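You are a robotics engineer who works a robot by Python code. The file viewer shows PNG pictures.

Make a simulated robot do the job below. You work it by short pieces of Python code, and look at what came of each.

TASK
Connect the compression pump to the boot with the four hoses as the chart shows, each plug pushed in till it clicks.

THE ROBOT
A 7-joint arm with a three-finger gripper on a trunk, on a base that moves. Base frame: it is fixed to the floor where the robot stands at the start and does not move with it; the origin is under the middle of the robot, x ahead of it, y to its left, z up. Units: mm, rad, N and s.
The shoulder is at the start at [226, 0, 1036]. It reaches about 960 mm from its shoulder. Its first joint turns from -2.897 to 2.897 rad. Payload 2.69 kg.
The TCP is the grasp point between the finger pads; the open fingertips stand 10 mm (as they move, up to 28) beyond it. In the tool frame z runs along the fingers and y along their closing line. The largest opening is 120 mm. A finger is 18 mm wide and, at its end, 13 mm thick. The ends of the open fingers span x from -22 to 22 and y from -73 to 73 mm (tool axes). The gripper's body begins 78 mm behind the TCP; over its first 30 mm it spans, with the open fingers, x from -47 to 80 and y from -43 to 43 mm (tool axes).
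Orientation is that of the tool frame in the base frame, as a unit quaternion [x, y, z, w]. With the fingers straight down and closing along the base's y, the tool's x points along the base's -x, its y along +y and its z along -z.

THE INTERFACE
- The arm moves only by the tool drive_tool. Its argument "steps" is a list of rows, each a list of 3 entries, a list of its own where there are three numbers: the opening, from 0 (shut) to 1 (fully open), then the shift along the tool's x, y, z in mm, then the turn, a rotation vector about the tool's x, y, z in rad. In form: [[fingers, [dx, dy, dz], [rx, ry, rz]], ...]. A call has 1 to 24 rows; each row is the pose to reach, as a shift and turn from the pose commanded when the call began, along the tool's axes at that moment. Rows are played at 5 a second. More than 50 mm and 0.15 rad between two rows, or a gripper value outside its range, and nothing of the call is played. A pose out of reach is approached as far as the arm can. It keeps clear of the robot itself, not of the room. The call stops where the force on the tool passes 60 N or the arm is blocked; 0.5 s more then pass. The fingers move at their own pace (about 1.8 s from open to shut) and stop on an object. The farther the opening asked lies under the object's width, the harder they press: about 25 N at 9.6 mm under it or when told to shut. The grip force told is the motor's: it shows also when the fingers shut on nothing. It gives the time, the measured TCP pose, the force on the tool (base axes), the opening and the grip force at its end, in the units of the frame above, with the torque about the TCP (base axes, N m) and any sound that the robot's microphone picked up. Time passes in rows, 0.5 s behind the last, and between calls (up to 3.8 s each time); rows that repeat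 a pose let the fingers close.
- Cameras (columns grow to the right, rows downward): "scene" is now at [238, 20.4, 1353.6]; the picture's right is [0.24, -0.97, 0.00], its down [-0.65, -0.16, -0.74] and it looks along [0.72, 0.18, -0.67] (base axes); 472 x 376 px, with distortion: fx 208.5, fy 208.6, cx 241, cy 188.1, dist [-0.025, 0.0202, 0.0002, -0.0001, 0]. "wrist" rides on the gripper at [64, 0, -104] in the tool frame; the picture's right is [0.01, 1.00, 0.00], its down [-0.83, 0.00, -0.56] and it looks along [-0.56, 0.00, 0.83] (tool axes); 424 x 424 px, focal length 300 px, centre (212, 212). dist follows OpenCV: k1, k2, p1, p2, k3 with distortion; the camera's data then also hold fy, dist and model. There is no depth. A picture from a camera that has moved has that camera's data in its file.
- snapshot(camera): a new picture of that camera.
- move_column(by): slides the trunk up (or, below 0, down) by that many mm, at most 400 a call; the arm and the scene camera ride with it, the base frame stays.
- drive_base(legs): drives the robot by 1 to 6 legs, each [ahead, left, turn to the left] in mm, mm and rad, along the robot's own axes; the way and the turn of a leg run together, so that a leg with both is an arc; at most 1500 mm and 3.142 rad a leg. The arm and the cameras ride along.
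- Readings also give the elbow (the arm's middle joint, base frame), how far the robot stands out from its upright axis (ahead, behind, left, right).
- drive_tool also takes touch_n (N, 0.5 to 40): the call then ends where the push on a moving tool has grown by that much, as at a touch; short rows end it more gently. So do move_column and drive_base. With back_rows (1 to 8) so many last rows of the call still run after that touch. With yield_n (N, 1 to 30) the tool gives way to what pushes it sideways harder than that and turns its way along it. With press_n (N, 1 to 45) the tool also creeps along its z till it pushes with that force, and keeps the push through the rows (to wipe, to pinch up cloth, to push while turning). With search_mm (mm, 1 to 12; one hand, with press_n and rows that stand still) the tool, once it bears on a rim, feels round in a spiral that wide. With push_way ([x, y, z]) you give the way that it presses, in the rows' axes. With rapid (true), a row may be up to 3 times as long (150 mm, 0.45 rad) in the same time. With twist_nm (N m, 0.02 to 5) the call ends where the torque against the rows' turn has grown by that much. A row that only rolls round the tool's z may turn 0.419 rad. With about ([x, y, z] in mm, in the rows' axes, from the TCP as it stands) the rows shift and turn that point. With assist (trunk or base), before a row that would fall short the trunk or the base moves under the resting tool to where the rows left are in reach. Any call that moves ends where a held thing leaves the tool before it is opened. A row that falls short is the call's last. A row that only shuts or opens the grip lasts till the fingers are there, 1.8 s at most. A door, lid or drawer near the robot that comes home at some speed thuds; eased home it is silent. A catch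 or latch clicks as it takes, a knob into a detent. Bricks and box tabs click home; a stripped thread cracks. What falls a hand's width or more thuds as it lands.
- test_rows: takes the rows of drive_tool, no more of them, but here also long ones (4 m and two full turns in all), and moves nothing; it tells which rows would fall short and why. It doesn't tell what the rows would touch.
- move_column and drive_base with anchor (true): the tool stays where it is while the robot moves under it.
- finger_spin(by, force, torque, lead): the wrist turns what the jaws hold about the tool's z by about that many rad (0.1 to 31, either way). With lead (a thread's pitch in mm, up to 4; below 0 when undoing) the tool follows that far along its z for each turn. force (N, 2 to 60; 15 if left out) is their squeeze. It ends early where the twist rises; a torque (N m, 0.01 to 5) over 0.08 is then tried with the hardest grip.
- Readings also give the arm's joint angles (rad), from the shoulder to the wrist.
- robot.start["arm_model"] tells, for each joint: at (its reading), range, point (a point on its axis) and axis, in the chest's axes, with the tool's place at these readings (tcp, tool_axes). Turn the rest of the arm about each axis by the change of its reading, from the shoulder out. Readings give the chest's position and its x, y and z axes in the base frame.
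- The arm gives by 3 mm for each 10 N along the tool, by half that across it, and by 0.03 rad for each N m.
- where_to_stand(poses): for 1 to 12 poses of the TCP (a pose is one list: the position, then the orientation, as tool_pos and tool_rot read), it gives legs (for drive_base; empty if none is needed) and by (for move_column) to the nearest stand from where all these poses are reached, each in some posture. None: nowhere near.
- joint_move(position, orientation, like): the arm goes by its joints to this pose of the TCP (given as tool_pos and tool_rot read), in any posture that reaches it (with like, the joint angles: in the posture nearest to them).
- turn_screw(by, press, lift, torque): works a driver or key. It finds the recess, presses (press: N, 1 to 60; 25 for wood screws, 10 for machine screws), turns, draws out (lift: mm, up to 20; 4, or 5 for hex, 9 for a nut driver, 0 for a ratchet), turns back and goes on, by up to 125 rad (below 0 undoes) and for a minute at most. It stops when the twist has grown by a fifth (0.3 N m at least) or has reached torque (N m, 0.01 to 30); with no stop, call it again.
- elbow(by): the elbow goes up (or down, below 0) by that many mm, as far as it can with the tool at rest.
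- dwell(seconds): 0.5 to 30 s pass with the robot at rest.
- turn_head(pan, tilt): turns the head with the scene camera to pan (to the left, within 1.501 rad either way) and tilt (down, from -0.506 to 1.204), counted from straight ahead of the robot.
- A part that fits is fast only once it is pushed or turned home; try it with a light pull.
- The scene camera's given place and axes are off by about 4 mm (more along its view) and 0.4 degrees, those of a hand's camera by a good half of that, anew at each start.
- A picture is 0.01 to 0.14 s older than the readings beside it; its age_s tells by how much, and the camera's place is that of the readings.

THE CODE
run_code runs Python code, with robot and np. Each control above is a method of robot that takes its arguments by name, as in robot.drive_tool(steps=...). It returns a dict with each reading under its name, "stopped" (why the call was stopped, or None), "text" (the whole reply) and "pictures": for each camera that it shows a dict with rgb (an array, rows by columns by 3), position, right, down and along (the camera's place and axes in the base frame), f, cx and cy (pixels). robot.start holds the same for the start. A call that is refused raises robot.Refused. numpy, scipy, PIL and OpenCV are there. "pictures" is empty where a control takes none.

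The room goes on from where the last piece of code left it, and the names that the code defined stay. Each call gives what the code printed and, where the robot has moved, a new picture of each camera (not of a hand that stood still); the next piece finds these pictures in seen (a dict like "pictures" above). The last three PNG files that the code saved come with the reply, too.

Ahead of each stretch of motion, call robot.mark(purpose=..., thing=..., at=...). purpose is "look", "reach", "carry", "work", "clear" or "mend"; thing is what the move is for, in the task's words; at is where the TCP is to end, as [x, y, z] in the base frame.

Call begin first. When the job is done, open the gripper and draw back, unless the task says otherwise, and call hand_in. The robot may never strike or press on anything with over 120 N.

Request:
begin()

```text
The code runs in /workdir/runs/start0.
time: 0.0
tool_pos: [409.2, 398.7, 1177.1]
tool_rot: [0.001, 1.0, 0.001, -0.001]
contact_force: [-0.6, -0.7, 0.5]
torque: [0.01, 0.01, -0.02]
finger_gap: 120.2
grasp_force: 0.1
joint angles: [-0.218, 2.138, -1.103, 1.485, -0.981, 2.011, -1.162]
elbow: [505.8, 93.3, 1243.5]
trunk travel left (down, up): [-613.0, 0.0]
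robot x, y, heading: [0.8, -4.8, -0.006]
stands out: [581.0, 306.0, 479.0, 306.0]
chest position: [126.5, -0.2, 1037.0]
chest axes: [[1.0, 0.0, 0.0], [0.0, 1.0, 0.0], [0.0, 0.0, 1.0]]
head pan, tilt: [0.243, 0.735]
at 0 s; pictures: scene, wrist
```

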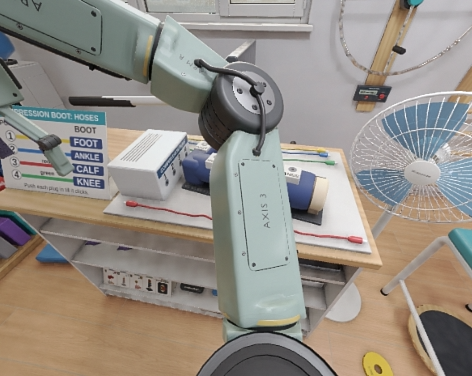

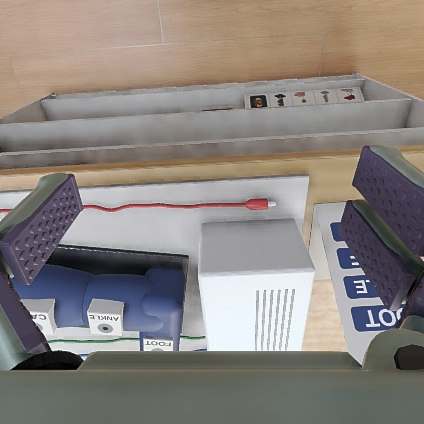

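```python
import numpy as np, cv2, json
from PIL import Image
print({k:v for k,v in robot.start.items() if k not in('pictures','text')})
for c,p in robot.start['pictures'].items():
    print(c,{k:v for k,v in p.items() if k!='rgb'})
def up(rgb,name,s=3,box=None):
    im=Image.fromarray(rgb)
    if box: im=im.crop(box)
    im=im.resize((int(im.width*s),int(im.height*s)),Image.BICUBIC); im.save(name)
up(robot.start['pictures']['scene']['rgb'],'s.png',3)
up(robot.start['pictures']['wrist']['rgb'],'w.png',3)
```

```text
{'stopped': None, 'time': 0.0, 'tool_pos': [409.2, 398.7, 1177.1], 'tool_rot': [0.001, 1.0, 0.001, -0.001], 'contact_force': [-0.6, -0.7, 0.5], 'torque': [0.01, 0.01, -0.02], 'finger_gap': 120.2, 'grasp_force': 0.1, 'joint angles': [-0.218, 2.138, -1.103, 1.485, -0.981, 2.011, -1.162], 'elbow': [505.8, 93.3, 1243.5], 'trunk travel left (down, up)': [-613.0, 0.0], 'robot x, y, heading': [0.8, -4.8, -0.006], 'stands out': [581.0, 306.0, 479.0, 306.0], 'chest position': [126.5, -0.2, 1037.0], 'chest axes': [[1.0, 0.0, 0.0], [0.0, 1.0, 0.0], [0.0, 0.0, 1.0]], 'head pan, tilt': [0.243, 0.735], 'arm_model': {'at': [-0.21817, 2.13768, -1.10235, 1.48458, -0.98122, 2.00992, -1.16291], 'range': [[-2.86234, 2.86234], [-1.15192, 2.16421], [-2.56563, 2.56563], [0.03491, 2.56563], [-2.86234, 2.86234], [-2.00713, 2.00713], [-3.00197, 3.00197]], 'point': [[100.0, 0.0, 100.0], [100.0, 0.0, 0.0], [188.9, 19.7, 58.0], [381.3, 94.6, 206.8], [370.4, 194.3, 273.5], [282.9, 397.8, 377.7], [282.8, 397.8, 307.7]], 'axis': [[0.0, 0.0, -1.0], [0.2165, -0.9763, 0.0], [0.8236, 0.1826, 0.537], [-0.3701, -0.5445, 0.7527], [-0.3574, 0.8313, 0.4257], [-0.9185, -0.3954, 0.0011], [-0.0012, 0.0, -1.0]], 'slides': [False, False, False, False, False, False, False], 'tcp': [282.6, 397.8, 142.3],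 'tool_axes': [[-1.0, 0.0013, 0.0012], [0.0013, 1.0, 0.0], [-0.0012, 0.0, -1.0]]}}
scene {'position': array([ 238. ,   20.4, 1353.6]), 'right': array([ 0.2407, -0.9706,  0.    ]), 'down': array([-0.6506, -0.1613, -0.7421]), 'along': array([ 0.7203,  0.1786, -0.6703]), 'f': 208.5, 'cx': 241.0, 'cy': 188.1, 'fy': 208.6, 'dist': array([-0.025 ,  0.0202,  0.0002, -0.0001,  0.    ]), 'model': 'radial', 'age_s': 0.053}
wrist {'position': array([ 344.8,  396.6, 1283.4]), 'right': array([-5.e-03,  1.e+00,  5.e-04]), 'down': array([0.8317, 0.004 , 0.5552]), 'along': array([ 0.5552,  0.0032, -0.8317]), 'f': 299.5, 'cx': 212.0, 'cy': 212.0, 'age_s': 0.054}
at 0 s; pictures: s.png, w.png
```

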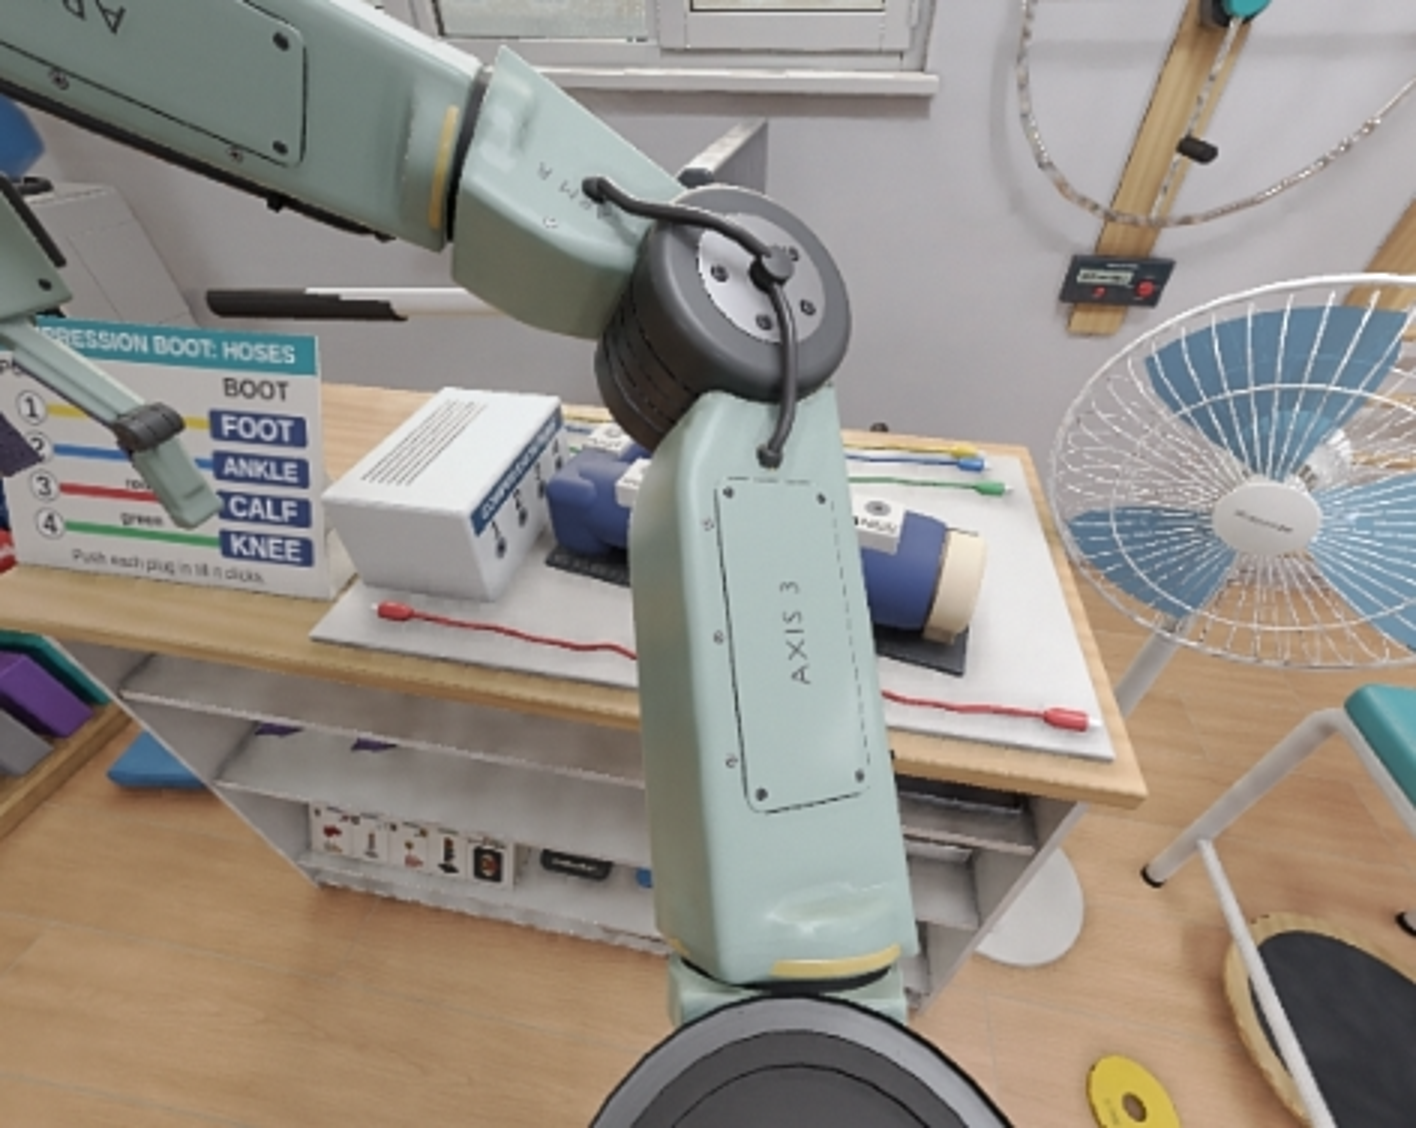

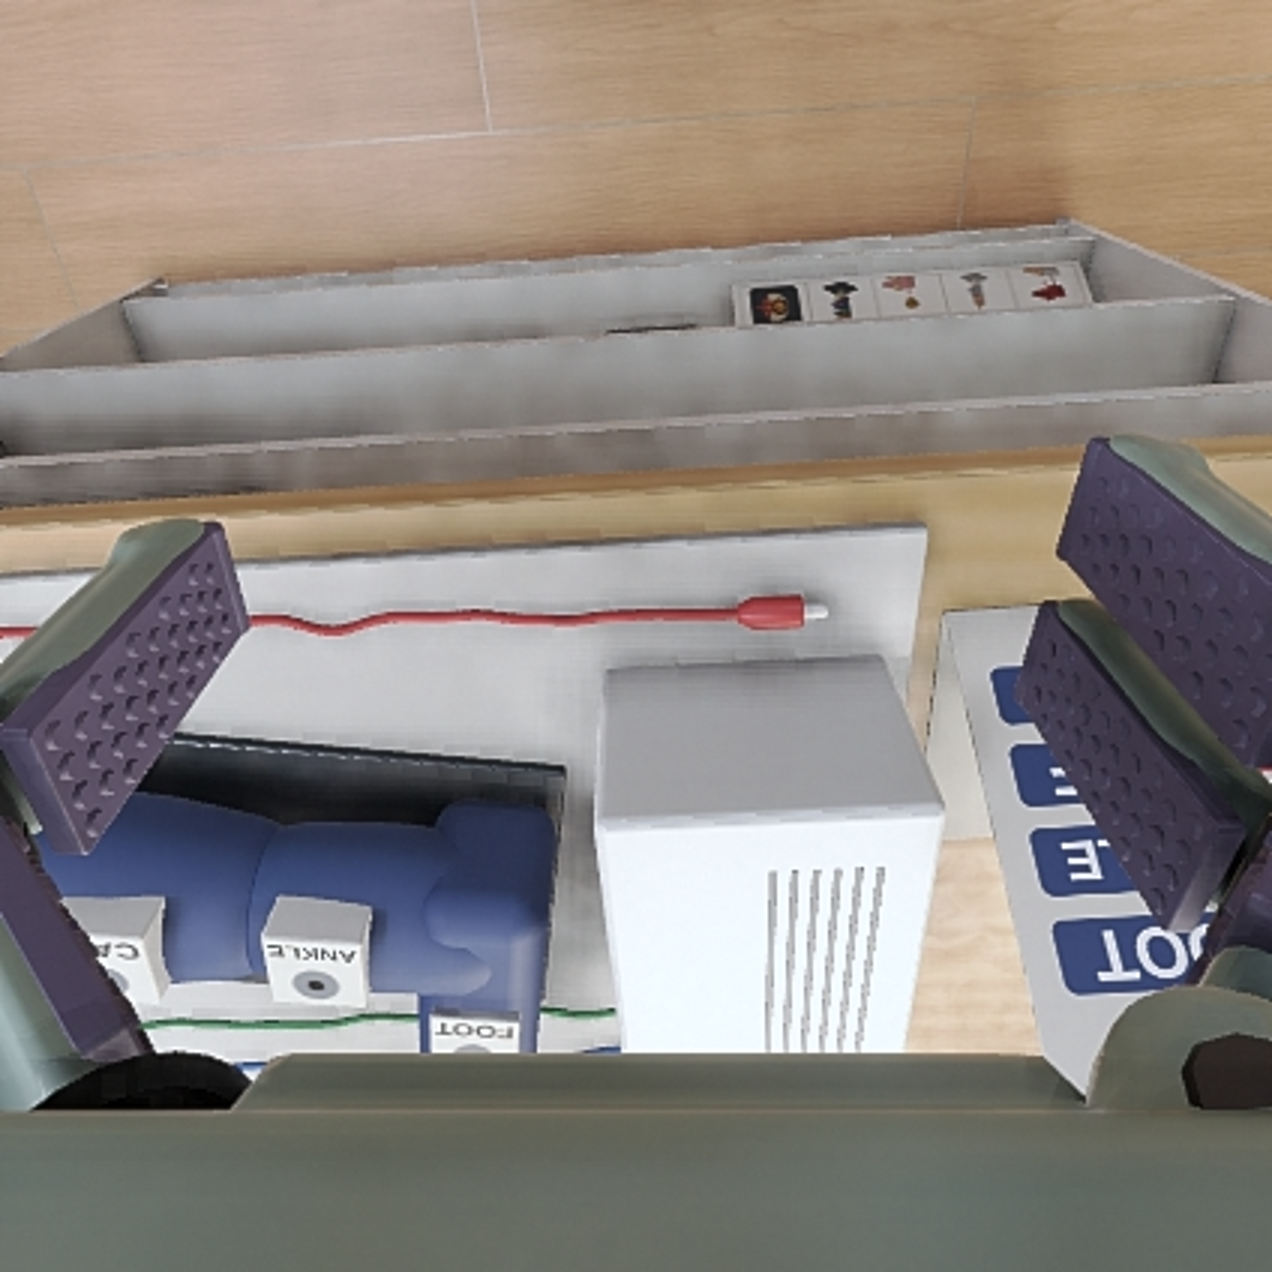

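```python
from scipy.spatial.transform import Rotation as Rot
def ray(p,u,v):
    f=p['f']; fy=p.get('fy',f)
    x=(u-p['cx'])/f; y=(v-p['cy'])/fy
    if 'dist' in p and p['dist'] is not None:
        K=np.array([[f,0,p['cx']],[0,fy,p['cy']],[0,0,1.]])
        x,y=cv2.undistortPoints(np.array([[[u,v]]],float),K,np.array(p['dist'],float))[0,0]
    d=x*np.array(p['right'])+y*np.array(p['down'])+np.array(p['along'])
    return np.array(p['position'],float),d/np.linalg.norm(d)
def tri(obs):
    A=np.zeros((3,3));b=np.zeros(3);rs=[]
    for p,u,v in obs:
        o,d=ray(p,u,v);M=np.eye(3)-np.outer(d,d);A+=M;b+=M@o;rs.append((o,M))
    X=np.linalg.solve(A,b)
    return X.round(1),[round(float(np.linalg.norm(M@(X-o))),1) for o,M in rs]
def onz(p,u,v,z):
    o,d=ray(p,u,v);return (o+d*(z-o[2])/d[2]).round(1)
def proj(p,X):
    d=np.array(X,float)-p['position'];x=d@p['right']/(d@p['along']);y=d@p['down']/(d@p['along'])
    if 'dist' in p:
        k=p['dist'];r2=x*x+y*y;s=1+k[0]*r2+k[1]*r2*r2
        x,y=x*s,y*s
    return np.array([p['cx']+p['f']*x,p['cy']+p.get('fy',p['f'])*y])
S0=robot.start['pictures']['scene'];W0=robot.start['pictures']['wrist']
def c3(a): return (a+0.5)/3-0.5
for n,s,w in [('redplug',(395,610),(772,612)),('matcorner',(311,637),(925,526)),('pump top near-left',(324,495),(943,812)),('pump top near-right',(472,520),(598,823)),('pump bottom near right',(490,600),(607,670)),('boot mat corner',(546,562),(565,768))]:
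    print(n,tri([(S0,c3(s[0]),c3(s[1])),(W0,c3(w[0]),c3(w[1]))]))
up(S0['rgb'],'s.png',8,(90,115,230,225))
up(S0['rgb'],'s2.png',8,(260,125,400,265))
up(S0['rgb'],'s3.png',8,(0,95,120,205))
```

```text
redplug (array([600.2, 470.6, 875. ]), [0.7, 0.7])
matcorner (array([557.7, 549.8, 856.9]), [0.7, 0.7])
pump top near-left (array([641.7, 539.6, 983.2]), [0.0, 0.0])
pump top near-right (array([653.6, 379.9, 975.2]), [2.8, 2.8])
pump bottom near right (array([640.4, 381.5, 872.6]), [0.8, 0.8])
boot mat corner (array([718.8, 354.4, 866.5]), [1.4, 1.4])
at 0 s; pictures: s.png, s2.png, s3.png
```

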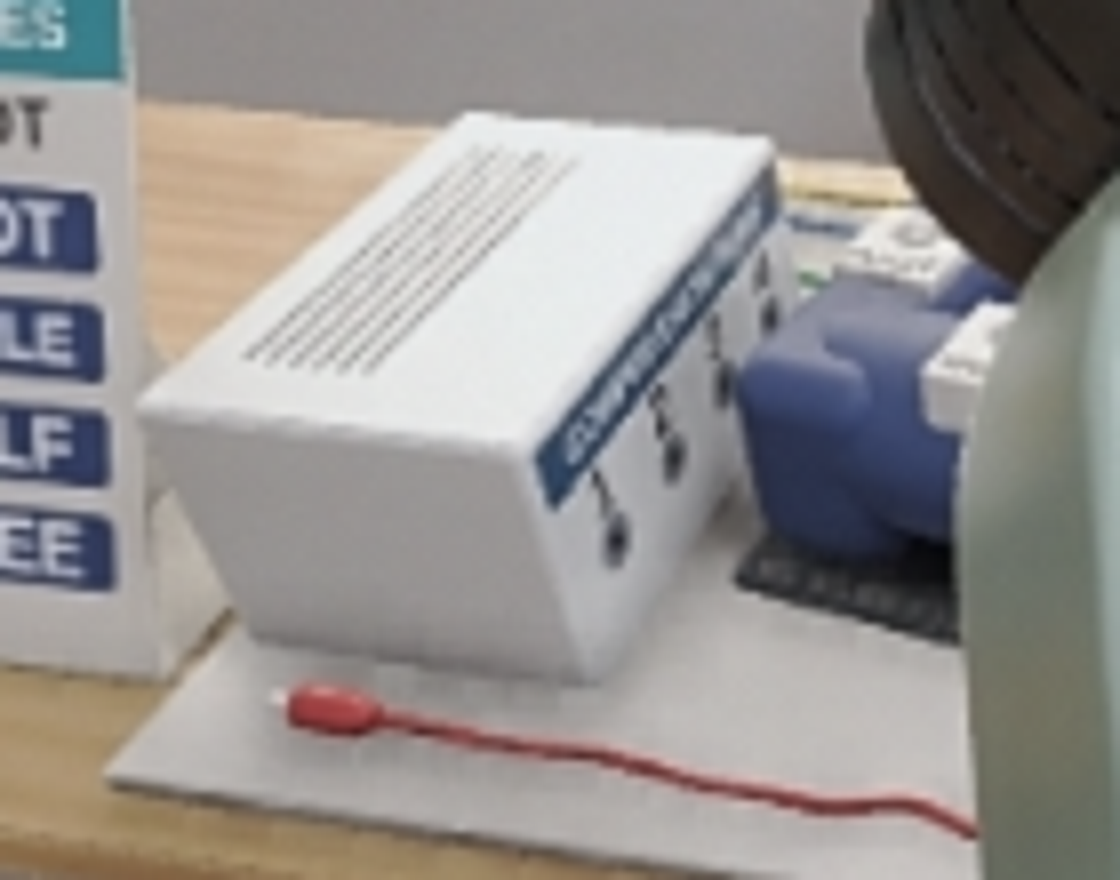

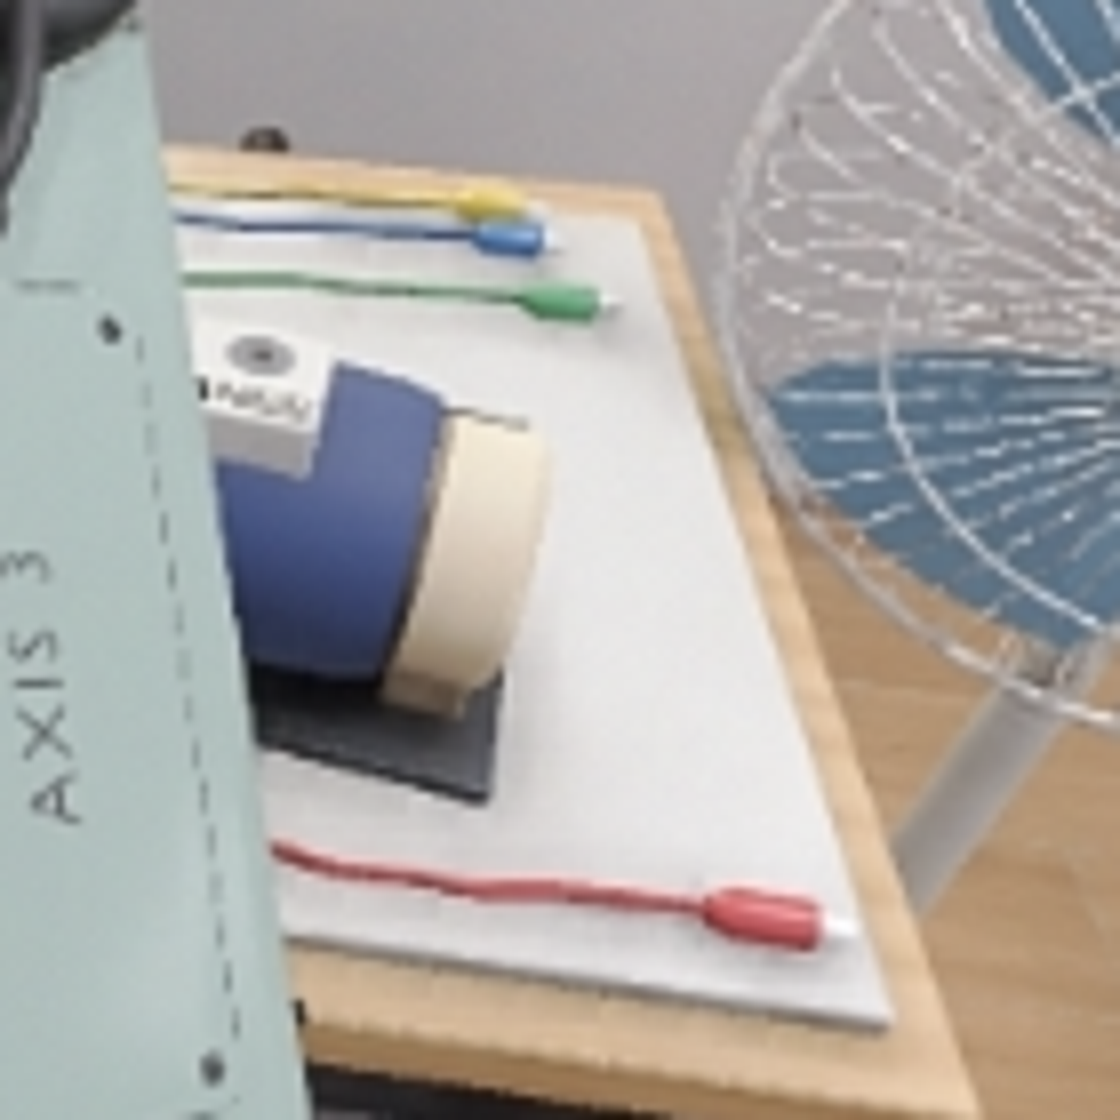

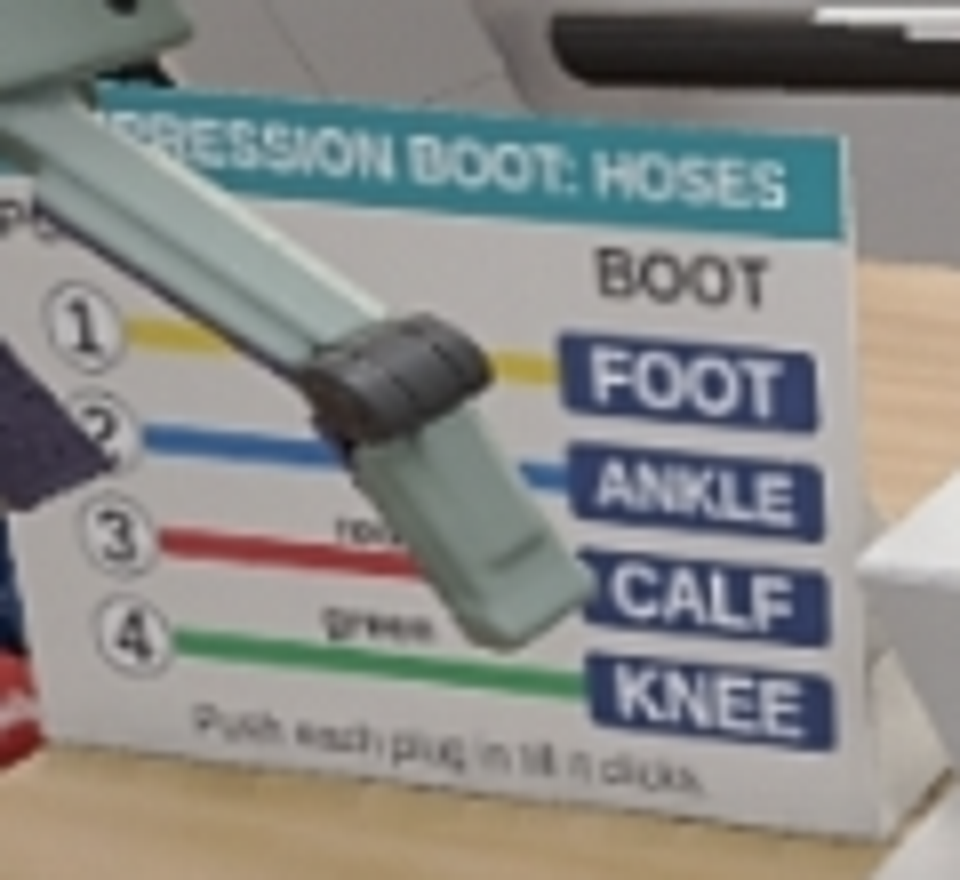

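```python
def cz(x,y,s,box): return ((x+0.5)/s-0.5+box[0],(y+0.5)/s-0.5+box[1])
b1=(90,115);b2=(260,125)
print('pump top far right',onz(S0,*cz(772,137,8,b1),979),'far left',onz(S0,*cz(465,115,8,b1),979),'near right',onz(S0,*cz(530,448,8,b1),979),'near left',onz(S0,*cz(138,407,8,b1),979))
print('pump bottom', onz(S0,*cz(598,683,8,b1),865),onz(S0,*cz(252,638,8,b1),865))
print('wrist pump top',onz(W0,c3(598),c3(823),979),onz(W0,c3(943),c3(812),979),onz(W0,c3(620),c3(1050),979),onz(W0,c3(906),c3(1050),979))
print('wrist pump bottom',onz(W0,c3(607),c3(670),865),onz(W0,c3(882),c3(655),865))
for n,x,y in [('yellow',495,203),('blue',510,240),('green',565,302),('red',765,917),('knee',260,355)]:
    print(n,onz(S0,*cz(x,y,8,b2),875 if n!='knee' else 990))
print('foot sock',tri([(S0,*cz(918,233,8,b1)),(W0,c3(475),c3(1053))]))
print('ankle block corner',tri([(S0,*cz(922,372,8,b1)),(W0,c3(371),c3(932))]))
print('heel',tri([(S0,*cz(745,375,8,b1)),(W0,c3(545),c3(925))]))
for x,y in [(615,545),(675,460),(725,383),(768,313)]:
    o,d=ray(S0,*cz(x,y,8,b1));print([(o+d*(yy-o[1])/d[1]).round() for yy in (380,390)])
up(W0['rgb'],'w.png',6,(0,200,220,360))
```

```text
pump top far right [903.6 403.  979. ] far left [889.4 560.6 979. ] near right [655.1 384.3 979. ] near left [642.2 545.2 979. ]
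pump bottom [645.7 382.1 865. ] [634.2 539.3 865. ]
wrist pump top [653.8 379.9 979. ] [645.9 541.6 979. ] [839.9 389.3 979. ] [839.1 557.4 979. ]
wrist pump bottom [647.  381.1 865. ] [635.7 537.3 865. ]
yellow [1074.3 -130.   875. ]
blue [1038.5 -136.2  875. ]
green [ 986.8 -160.4  875. ]
red [ 626.6 -201.8  875. ]
knee [744.9  -6.6 990. ]
foot sock (array([841.6, 303.8, 977.6]), [2.1, 2.1])
ankle block corner (array([734. , 260. , 979.6]), [0.7, 0.7])
heel (array([751.6, 348. , 956.1]), [3.0, 3.0])
[array([679., 380., 913.]), array([691., 390., 900.])]
[array([732., 380., 916.]), array([746., 390., 904.])]
[array([782., 380., 922.]), array([798., 390., 910.])]
[array([830., 380., 929.]), array([846., 390., 917.])]
at 0 s; pictures: w.png
```

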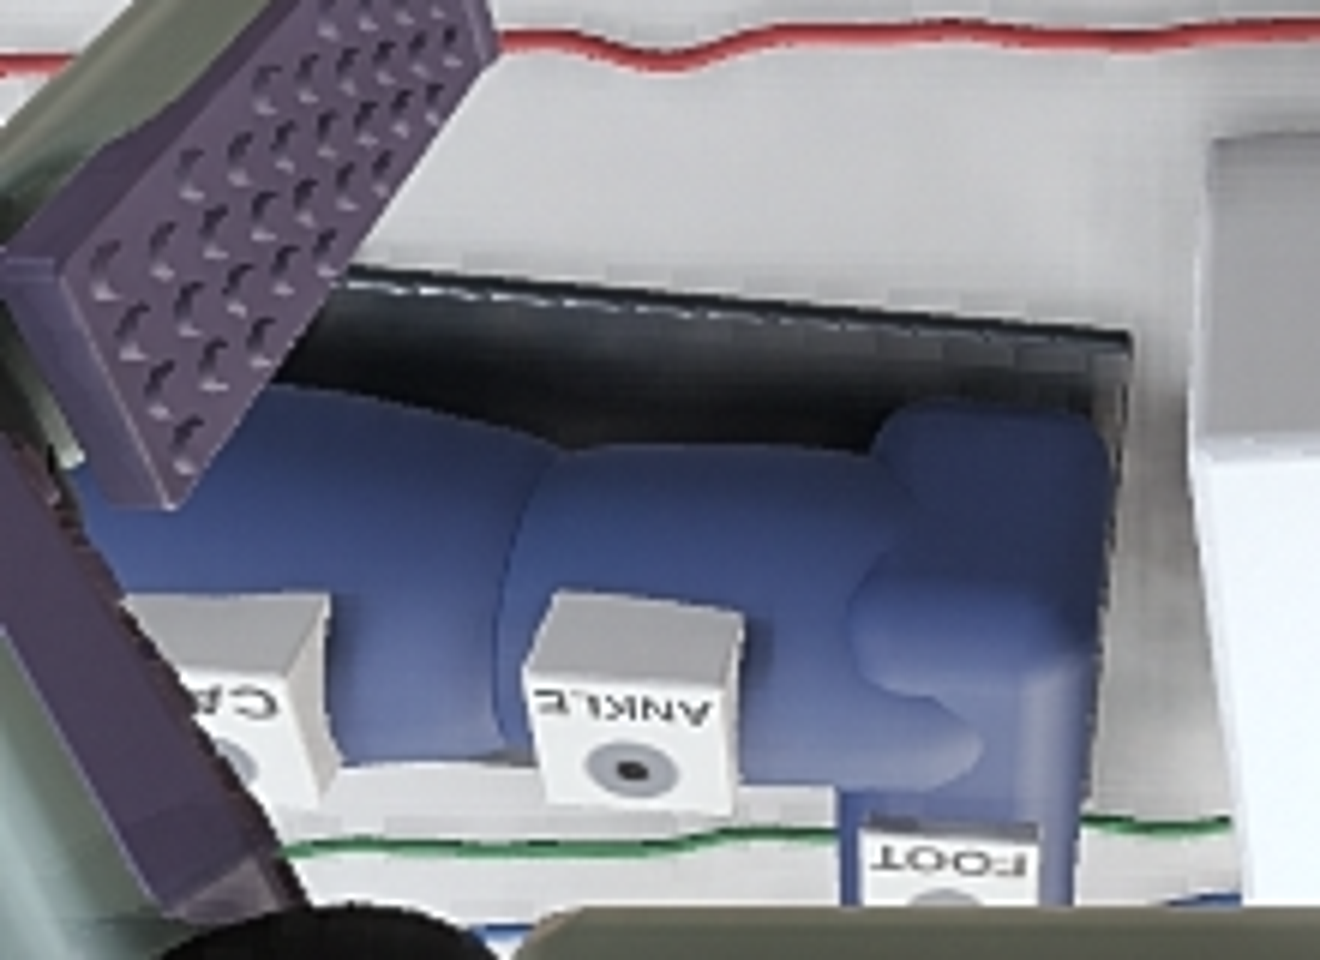

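```python
print('table edge',[onz(S0,c3(x),c3(y),858) for x,y in [(0,612),(630,712),(900,762),(1143,795),(1028,447)]])
print('table edge wrist',[onz(W0,c3(x),c3(y),858) for x,y in [(0,528),(600,492),(1272,452)]])
print('shelf foot',[onz(S0,c3(x),c3(y),0) for x,y in [(318,886),(660,955),(915,1015)]],[onz(W0,c3(x),c3(y),0) for x,y in [(160,282),(1068,220)]])
print('chart',onz(S0,c3(332),c3(598),858),onz(S0,c3(15),c3(562),858))
o,d=ray(S0,c3(318),c3(337));print([ (o+d*(xx-o[0])/d[0]).round() for xx in (620,660,700)])
print('boot mat',onz(S0,*cz(488,803,8,b2),866),onz(W0,c3(565),c3(768),866),onz(W0,c3(175),c3(738),866))
AM=robot.start['arm_model']
q0=np.array(AM['at']);QR=np.array(AM['range']);PT=np.array(AM['point']);AX=np.array(AM['axis']);AX/=np.linalg.norm(AX,axis=1)[:,None]
def fk(q,full=False):
    R=np.eye(3);t=np.zeros(3);pts=[];axs=[]
    for i in range(7):
        pts.append(R@PT[i]+t);axs.append(R@AX[i])
        Ri=Rot.from_rotvec(AX[i]*(q[i]-q0[i])).as_matrix()
        t=R@(PT[i]-Ri@PT[i])+t;R=R@Ri
    p=R@np.array(AM['tcp'])+t;Rt=R@np.array(AM['tool_axes']).T
    return (p,Rt,np.array(pts),np.array(axs)) if full else (p,Rt)
p,Rt,pts,axs=fk(np.zeros(7),True);print(p.round(),Rt.round(2),pts.round(),axs.round(2))
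def mk(x,z):
    z=np.array(z,float);z/=np.linalg.norm(z);x=np.array(x,float);x=x-z*(x@z);x/=np.linalg.norm(x)
    return np.column_stack([x,np.cross(z,x),z])
def quat(R): return Rot.from_matrix(R).as_quat().tolist()
RL=mk([0,-1,0],[0,0,-1]);RR=mk([0,1,0],[0,0,-1])
poses=[[600,465,895]+quat(RL),[790,335,1110]+quat(RL),[1040,540,895]+quat(RL),[685,350,930]+quat(RL),[852,360,930]+quat(RL),[1040,540,1030]+quat(RL)]
print(robot.where_to_stand(poses=poses))
```

```text
table edge [array([507.4, 899.6, 858. ]), array([549.8, 188.7, 858. ]), array([557.5, -59.8, 858. ]), array([ 574.9, -261. ,  858. ]), array([1138.6, -227.9,  858. ])]
table edge wrist [array([561.4,  62.6, 858. ]), array([539.3, 378.8, 858. ]), array([515.9, 715.6, 858. ])]
shelf foot [array([529.9, 958.4,   0. ]), array([581.1, 231.9,   0. ]), array([ 600.5, -245.1,    0. ])] [array([ 624.7, -249.5,    0. ]), array([541.4, 963.4,   0. ])]
chart [611.3 567.1 858. ] [573.8 971.2 858. ]
[array([ 620.,  436., 1164.]), array([ 660.,  480., 1145.]), array([ 700.,  523., 1125.])]
boot mat [ 662.  -114.5  866. ] [721.1 354.2 866. ] [698.  119.7 866. ]
[ 100.   -0. -955.] [[-1. -0.  0.]
 [-0.  1. -0.]
 [-0. -0. -1.]] [[ 100.    0.  100.]
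 [ 100.    0.    0.]
 [ 100.   -0. -108.]
 [ 135.   -0. -360.]
 [ 100.   -0. -475.]
 [ 100.   -0. -720.]
 [ 100.   -0. -790.]] [[ 0.  0. -1.]
 [ 0. -1.  0.]
 [-0. -0. -1.]
 [ 0. -1.  0.]
 [ 0. -0. -1.]
 [ 0. -1.  0.]
 [ 0. -0. -1.]]
{'stopped': None, 'text': 'legs: [[225.0, 675.0, 0.0]]\nby: 0.0', 'legs': [[225.0, 675.0, 0.0]], 'by': 0.0, 'pictures': {}}
at 0 s; pictures: scene, wrist
```

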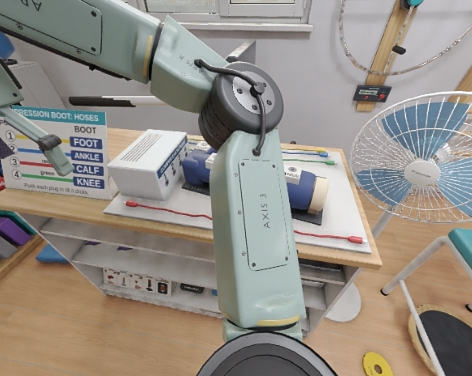

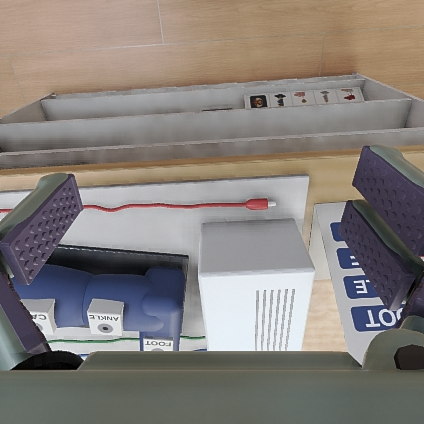

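```python
from scipy.optimize import least_squares
ST={'r':robot.start}
def rd(r):
    ST['r']=r;return r
def pose():
    r=ST['r'];return np.array(r['tool_pos'],float),Rot.from_quat(r['tool_rot']).as_matrix()
def show(r):
    print({k:r[k] for k in ('stopped','time','tool_pos','tool_rot','contact_force','torque','finger_gap','grasp_force','joint angles','elbow') if k in r})
    ex={k:v for k,v in r.items() if k not in ('stopped','time','tool_pos','tool_rot','contact_force','torque','finger_gap','grasp_force','joint angles','elbow','text','pictures','trunk travel left (down, up)','robot x, y, heading','stands out','chest position','chest axes','head pan, tilt')}
    if ex: print(ex)
def ik(P,R,chest,qs,w=0.02,head=0.):
    Rb=Rot.from_rotvec([0,0,head]).as_matrix()
    Pl=Rb.T@(np.array(P)-chest);Rl=Rb.T@R
    def f(q):
        p,Rt=fk(q)
        return np.r_[(p-Pl)/10,Rot.from_matrix(Rt@Rl.T).as_rotvec()*30,w*(q-qs)]
    s=least_squares(f,np.clip(qs,QR[:,0]+.02,QR[:,1]-.02),bounds=(QR[:,0]+.01,QR[:,1]-.01))
    p,Rt,pts,_=fk(s.x,True)
    return s.x,np.linalg.norm(p-Pl),np.linalg.norm(Rot.from_matrix(Rt@Rl.T).as_rotvec()),Rb@pts[3]+chest
for b in [(200,150),(200,220),(205,300)]:
    ch=np.array([126.5+b[0],b[1],1037.]);q=q0.copy();print(b)
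    for P in [(790,335,1110),(600,465,1050),(600,465,895),(797,355,1050),(797,355,930),(960,520,895),(1040,540,895),(1040,540,1050),(685,345,930)]:
        q,e,a,el=ik(P,RL,ch,q);print('  ',P,q.round(2),round(e,1),round(a,3),el.round())
```

```text
(200, 150)
   (790, 335, 1110) [ 0.47  1.86 -0.95  1.88 -1.09  2.   -2.99] 33.2 0.114 [ 742.   23. 1160.]
   (600, 465, 1050) [ 0.1   1.98 -1.09  2.04 -0.98  1.77 -2.61] 0.0 0.0 [ 752.  149. 1195.]
   (600, 465, 895) [ 0.1   1.8  -1.4   2.26 -1.28  1.56 -2.54] 0.0 0.0 [ 777.  150. 1126.]
   (797, 355, 1050) [ 0.41  1.74 -1.02  1.92 -1.21  2.   -2.99] 24.6 0.086 [ 761.   38. 1116.]
   (797, 355, 930) [ 0.42  1.48 -1.15  2.07 -1.47  2.   -2.99] 19.6 0.071 [ 769.   34. 1018.]
   (960, 520, 895) [ 0.08  1.74 -1.54  1.54 -1.57  1.56 -2.99] 65.4 0.31 [ 783.  158. 1099.]
   (1040, 540, 895) [ 0.02  1.83 -1.71  1.41 -1.57  1.37 -2.99] 88.1 0.439 [ 777.  177. 1123.]
   (1040, 540, 1050) [ 0.01  1.83 -1.34  1.31 -1.57  1.72 -2.99] 113.8 0.472 [ 773.  181. 1138.]
   (685, 345, 930) [ 0.52  1.66 -1.2   2.33 -1.24  1.77 -2.85] 0.0 0.0 [ 7.520e+02 -1.000e+00  1.083e+03]
(200, 220)
   (790, 335, 1110) [ 0.64  1.83 -0.89  1.99 -1.04  2.   -2.99] 49.5 0.16 [ 717.   37. 1151.]
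   (600, 465, 1050) [ 0.33  1.99 -0.98  2.2  -0.88  1.75 -2.65] 0.0 0.0 [ 740.  143. 1200.]
   (600, 465, 895) [ 0.32  1.83 -1.34  2.44 -1.23  1.52 -2.57] 0.0 0.0 [ 766.  144. 1136.]
   (797, 355, 1050) [ 0.58  1.72 -0.97  2.05 -1.16  2.   -2.99] 38.9 0.129 [ 737.   50. 1111.]
   (797, 355, 930) [ 0.59  1.48 -1.14  2.19 -1.41  2.   -2.99] 33.5 0.116 [ 743.   46. 1020.]
   (960, 520, 895) [ 0.23  1.73 -1.52  1.68 -1.57  1.58 -2.99] 66.5 0.316 [ 780.  175. 1098.]
   (1040, 540, 895) [ 0.16  1.85 -1.7   1.54 -1.57  1.37 -2.99] 86.2 0.442 [ 775.  198. 1131.]
   (1040, 540, 1050) [ 0.13  1.79 -1.25  1.41 -1.57  1.81 -2.99] 114.4 0.466 [ 777.  208. 1126.]
   (685, 345, 930) [ 0.72  1.55 -1.11  2.44 -1.22  1.88 -2.95] 0.0 0.0 [ 718.    6. 1045.]
(205, 300)
   (790, 335, 1110) [ 0.82  1.8  -0.82  2.11 -0.98  2.   -2.99] 74.5 0.223 [ 685.   64. 1141.]
   (600, 465, 1050) [ 0.61  1.95 -0.82  2.35 -0.77  1.76 -2.74] 0.0 0.0 [ 713.  134. 1193.]
   (600, 465, 895) [ 0.65  2.06 -1.31  2.56 -1.05  1.32 -2.82] 14.3 0.034 [ 701.  138. 1215.]
   (797, 355, 1050) [ 0.77  1.7  -0.92  2.17 -1.1   2.   -2.99] 61.5 0.19 [ 705.   73. 1106.]
   (797, 355, 930) [ 0.78  1.49 -1.12  2.31 -1.36  2.   -2.99] 55.2 0.179 [ 711.   70. 1025.]
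   (960, 520, 895) [ 0.4   1.73 -1.49  1.83 -1.57  1.61 -2.99] 70.9 0.333 [ 773.  195. 1097.]
   (1040, 540, 895) [ 0.32  1.89 -1.71  1.69 -1.57  1.34 -2.99] 86.4 0.454 [ 768.  224. 1145.]
   (1040, 540, 1050) [ 0.25  1.72 -1.14  1.53 -1.57  1.94 -2.99] 119.5 0.459 [ 782.  244. 1104.]
   (685, 345, 930) [ 0.91  1.44 -1.01  2.54 -1.17  2.   -2.99] 16.7 0.044 [ 676.   35. 1010.]
at 0 s; pictures: none, as the robot has not moved
```

```python
robot.mark(purpose="look",thing="floor to the left, on the way to the pump",at=[409,399,1177])
r=rd(robot.turn_head(pan=1.2,tilt=0.95));show(r)
S1=robot.snapshot(camera='scene')['pictures']['scene']
im=S1['rgb'].copy()
for b in [(60,430),(200,430)]:
    for a in np.linspace(0,6.28,60):
        X=np.array([b[0]+306*np.cos(a),b[1]+306*np.sin(a),0])
        u,v=proj(S1,X);cv2.circle(im,(int(u),int(v)),1,(255,0,0),-1)
up(im,'s.png',2.5)
```

```text
{'stopped': None, 'time': 1.6, 'tool_pos': [409.2, 398.7, 1177.1], 'tool_rot': [0.001, 1.0, 0.001, -0.001], 'contact_force': [0.8, -0.7, 0.0], 'torque': [0.03, 0.01, -0.05], 'finger_gap': 120.2, 'grasp_force': 0.1, 'joint angles': [-0.218, 2.138, -1.103, 1.485, -0.981, 2.011, -1.162], 'elbow': [505.8, 93.3, 1243.5]}
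at 2 s; pictures: scene, wrist, s.png
```

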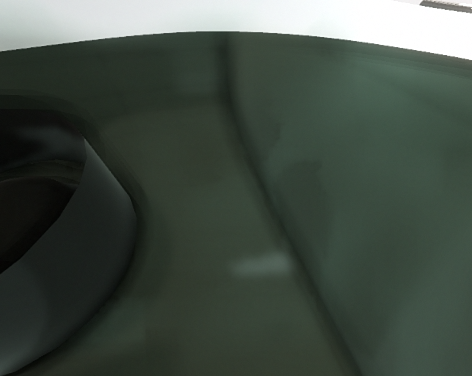

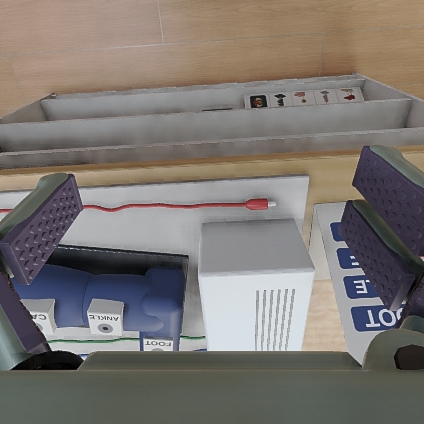

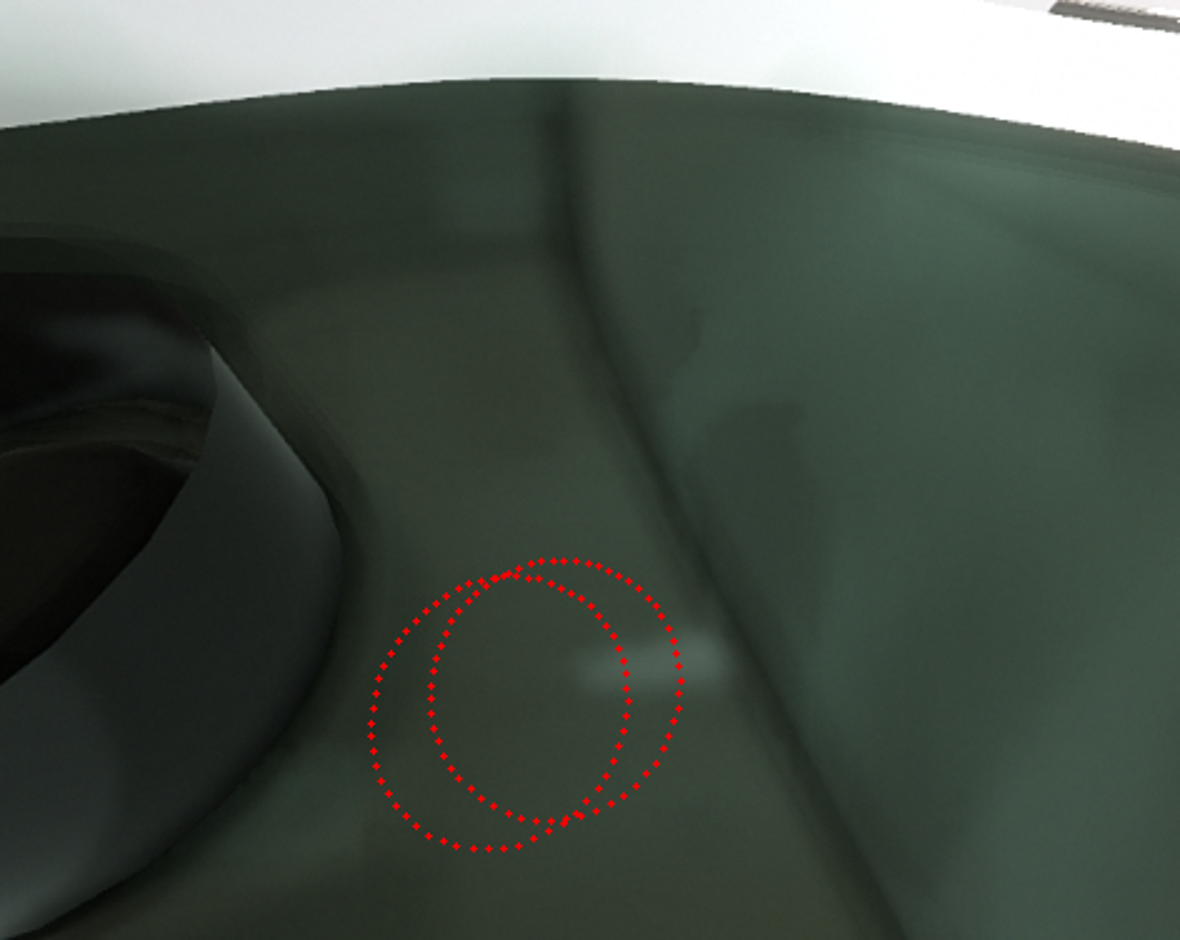

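```python
from scipy.spatial.transform import Slerp
def plan(wps,g0=None,step=42,astep=0.135,blend=40,start=None,ease=True):
    """wps: list of (P,R,g). returns list of world poses (P,R,g), one per row"""
    P0,R0=start if start else pose()
    if g0 is None: g0=ST.get('g',1.0)
    Ps=[np.array(P0,float)]+[np.array(w[0],float) for w in wps]
    Rs=[R0]+[w[1] for w in wps];gs=[g0]+[w[2] for w in wps]
    dP=[];dR=[];dg=[]
    for i in range(len(wps)):
        rv=Rot.from_matrix(Rs[i].T@Rs[i+1]).as_rotvec()
        n=int(max(np.linalg.norm(Ps[i+1]-Ps[i])/1.0,np.linalg.norm(rv)/0.003,2))
        for t in np.arange(n)/n:
            dP.append(Ps[i]+(Ps[i+1]-Ps[i])*t);dR.append((i,t,rv));dg.append(gs[i]+(gs[i+1]-gs[i])*t)
    dP.append(Ps[-1]);dR.append((len(wps)-1,1.,rv));dg.append(gs[-1])
    dP=np.array(dP);N=len(dP)
    Q=Rot.from_matrix(np.array([Rs[i] for i,t,rv in dR]))*Rot.from_rotvec(np.array([t*rv for i,t,rv in dR]))
    if blend and len(wps)>1:
        sm=dP.copy()
        for k in range(N):
            h=min(int(blend),k,N-1-k);sm[k]=dP[k-h:k+h+1].mean(0)
        dP=sm
    ds=np.maximum(np.linalg.norm(np.diff(dP,axis=0),axis=1)/step,(Q[:-1].inv()*Q[1:]).magnitude()/astep)
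    s=np.r_[0,np.cumsum(ds)];L=s[-1]
    if L<1e-6: return [(dP[-1],Rs[-1],gs[-1])]
    n=max(1,int(np.ceil(L)))
    w=np.ones(n)
    if ease and L>1.2:
        n=max(2,int(np.ceil(L+1.0)));w=np.ones(n);w[0]=.55;w[-1]=.45
    ss=np.cumsum(w)/w.sum()*L
    out=[]
    for x in ss:
        k=min(N-1,int(np.searchsorted(s,x-1e-9)));out.append((dP[k],Q[k].as_matrix(),float(dg[k])))
    out[-1]=(Ps[-1],Rs[-1],gs[-1])
    return out
def torows(ws,P0,R0):
    return [[float(np.clip(g,0,1)),(R0.T@(P-P0)).round(2).tolist(),Rot.from_matrix(R0.T@R).as_rotvec().round(5).tolist()] for P,R,g in ws]
def test(wps,**kw):
    ws=plan(wps,**kw);P0,R0=pose()
    idx=np.unique(np.linspace(0,len(ws)-1,min(24,len(ws))).round().astype(int))
    print(len(ws),'rows;',robot.test_rows(steps=torows([ws[i] for i in idx],P0,R0))['text'])
def go(wps,step=42,astep=0.135,blend=40,ease=True,hold=0,quiet=False,**kw):
    ws=plan(wps,step=step,astep=astep,blend=blend,ease=ease);ws+=[ws[-1]]*hold
    nch=int(np.ceil(len(ws)/24));sz=int(np.ceil(len(ws)/nch))
    for c in range(nch):
        ch=ws[c*sz:(c+1)*sz]
        P0,R0=pose() if c==0 else ws[c*sz-1][:2]
        r=rd(robot.drive_tool(steps=torows(ch,P0,R0),**kw));ST['g']=ch[-1][2]
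        if r['stopped']: break
    if not quiet: show(r)
    return r
def Rz(deg): return Rot.from_rotvec([0,0,np.radians(deg)]).as_matrix()
def down(hd): return Rz(hd)@mk([1,0,0],[0,0,-1])
print(S1['position'])
test([([540,385,1155],down(100),1),([650,370,1125],down(15),1)])
```

```text
[ 182.7   68.6 1336.6]
23 rows; every row is in reach
at 2 s; pictures: scene, wrist
```

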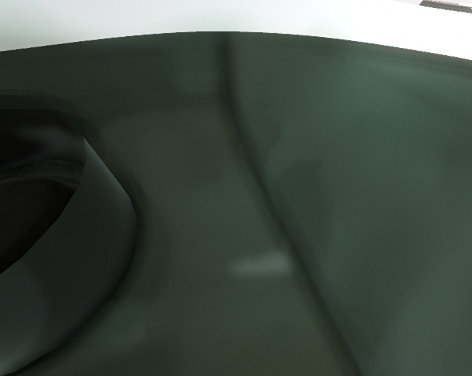

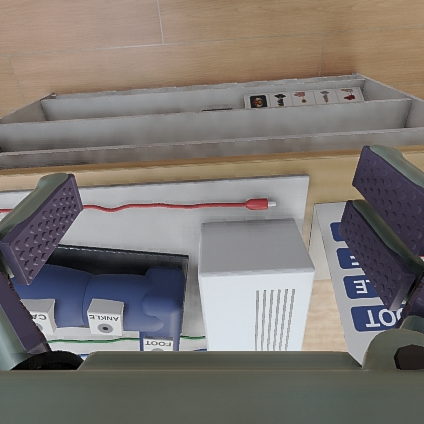

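```python
robot.mark(purpose="look",thing="pump sockets and boot",at=[650,370,1125])
rd(robot.turn_head(pan=-0.1,tilt=0.7))
r=go([([540,385,1155],down(100),1),([650,370,1125],down(15),1)])
W1=r['pictures']['wrist'];S2=r['pictures']['scene']
im=W1['rgb'].copy()
for b in [(60,430),(200,430)]:
    for a in np.linspace(0,6.28,60):
        X=np.array([b[0]+306*np.cos(a),b[1]+306*np.sin(a),0])
        u,v=proj(W1,X);cv2.circle(im,(int(u),int(v)),1,(255,0,0),-1)
up(im,'w.png',2.5);up(S2['rgb'],'s.png',3)
```

```text
{'stopped': None, 'time': 8.6, 'tool_pos': [650.4, 368.5, 1126.7], 'tool_rot': [0.992, 0.13, 0.001, 0.002], 'contact_force': [-0.3, 0.4, -0.8], 'torque': [0.03, -0.03, 0.02], 'finger_gap': 120.2, 'grasp_force': 0.0, 'joint angles': [-0.068, 2.131, -1.457, 1.108, -1.1, 1.901, 1.028], 'elbow': [525.1, 56.4, 1231.9]}
{"joints allow a turn about the tool's z of": [1.92, -4.014]}
Traceback (most recent call last):
  File "code8", line 5, in <module>
    W1=r['pictures']['wrist'];S2=r['pictures']['scene']
       ~~~~~~~~~~~~~^^^^^^^^^
KeyError: 'wrist'
at 9 s; pictures: scene, wrist
```

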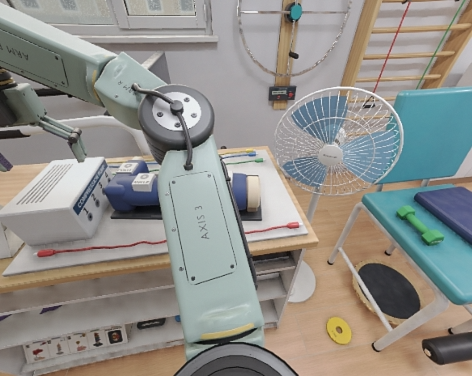

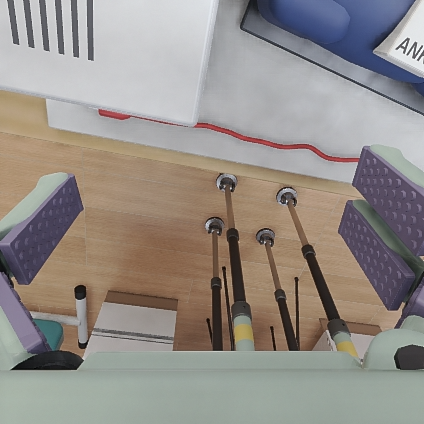

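```python
def snap(c): return robot.snapshot(camera=c)['pictures'][c]
W1=seen['wrist'];S2=seen['scene']
im=cv2.resize(W1['rgb'],None,fx=3,fy=3,interpolation=cv2.INTER_CUBIC)
for b,col in [((0,0),(0,0,255)),((60,430),(255,0,0)),((200,430),(0,160,0))]:
    for a in np.linspace(0,6.28,60):
        X=np.array([b[0]+306*np.cos(a),b[1]+306*np.sin(a),0])
        u,v=proj(W1,X);cv2.circle(im,(int(u*3+1),int(v*3+1)),2,col,-1)
Image.fromarray(im).save('w.png');up(S2['rgb'],'s.png',3)
for u,v in [(226,182),(287,196),(214,225),(265,236),(107,291),(178,300),(80,288)]: print(onz(W1,u,v,0))
print(r['text'])
```

```text
[100.4 146.2   0. ]
[ 104.3 -156.5    0. ]
[-151.3  134.3    0. ]
[-150.6 -141.6    0. ]
[-787.7  621.8    0. ]
[-757.  196.    0.]
[-802.7  777.9    0. ]
time: 8.6
tool_pos: [650.4, 368.5, 1126.7]
tool_rot: [0.992, 0.13, 0.001, 0.002]
contact_force: [-0.3, 0.4, -0.8]
torque: [0.03, -0.03, 0.02]
finger_gap: 120.2
grasp_force: 0.0
joint angles: [-0.068, 2.131, -1.457, 1.108, -1.1, 1.901, 1.028]
elbow: [525.1, 56.4, 1231.9]
joints allow a turn about the tool's z of: [1.92, -4.014]
trunk travel left (down, up): [-613.0, 0.0]
robot x, y, heading: [0.8, -4.8, -0.006]
stands out: [737.0, 306.0, 449.0, 306.0]
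chest position: [126.5, -0.2, 1036.8]
chest axes: [[1.0, 0.0, 0.0], [0.0, 1.0, 0.0001], [0.0, -0.0001, 1.0]]
head pan, tilt: [-0.099, 0.702]
at 9 s; pictures: w.png, s.png
```

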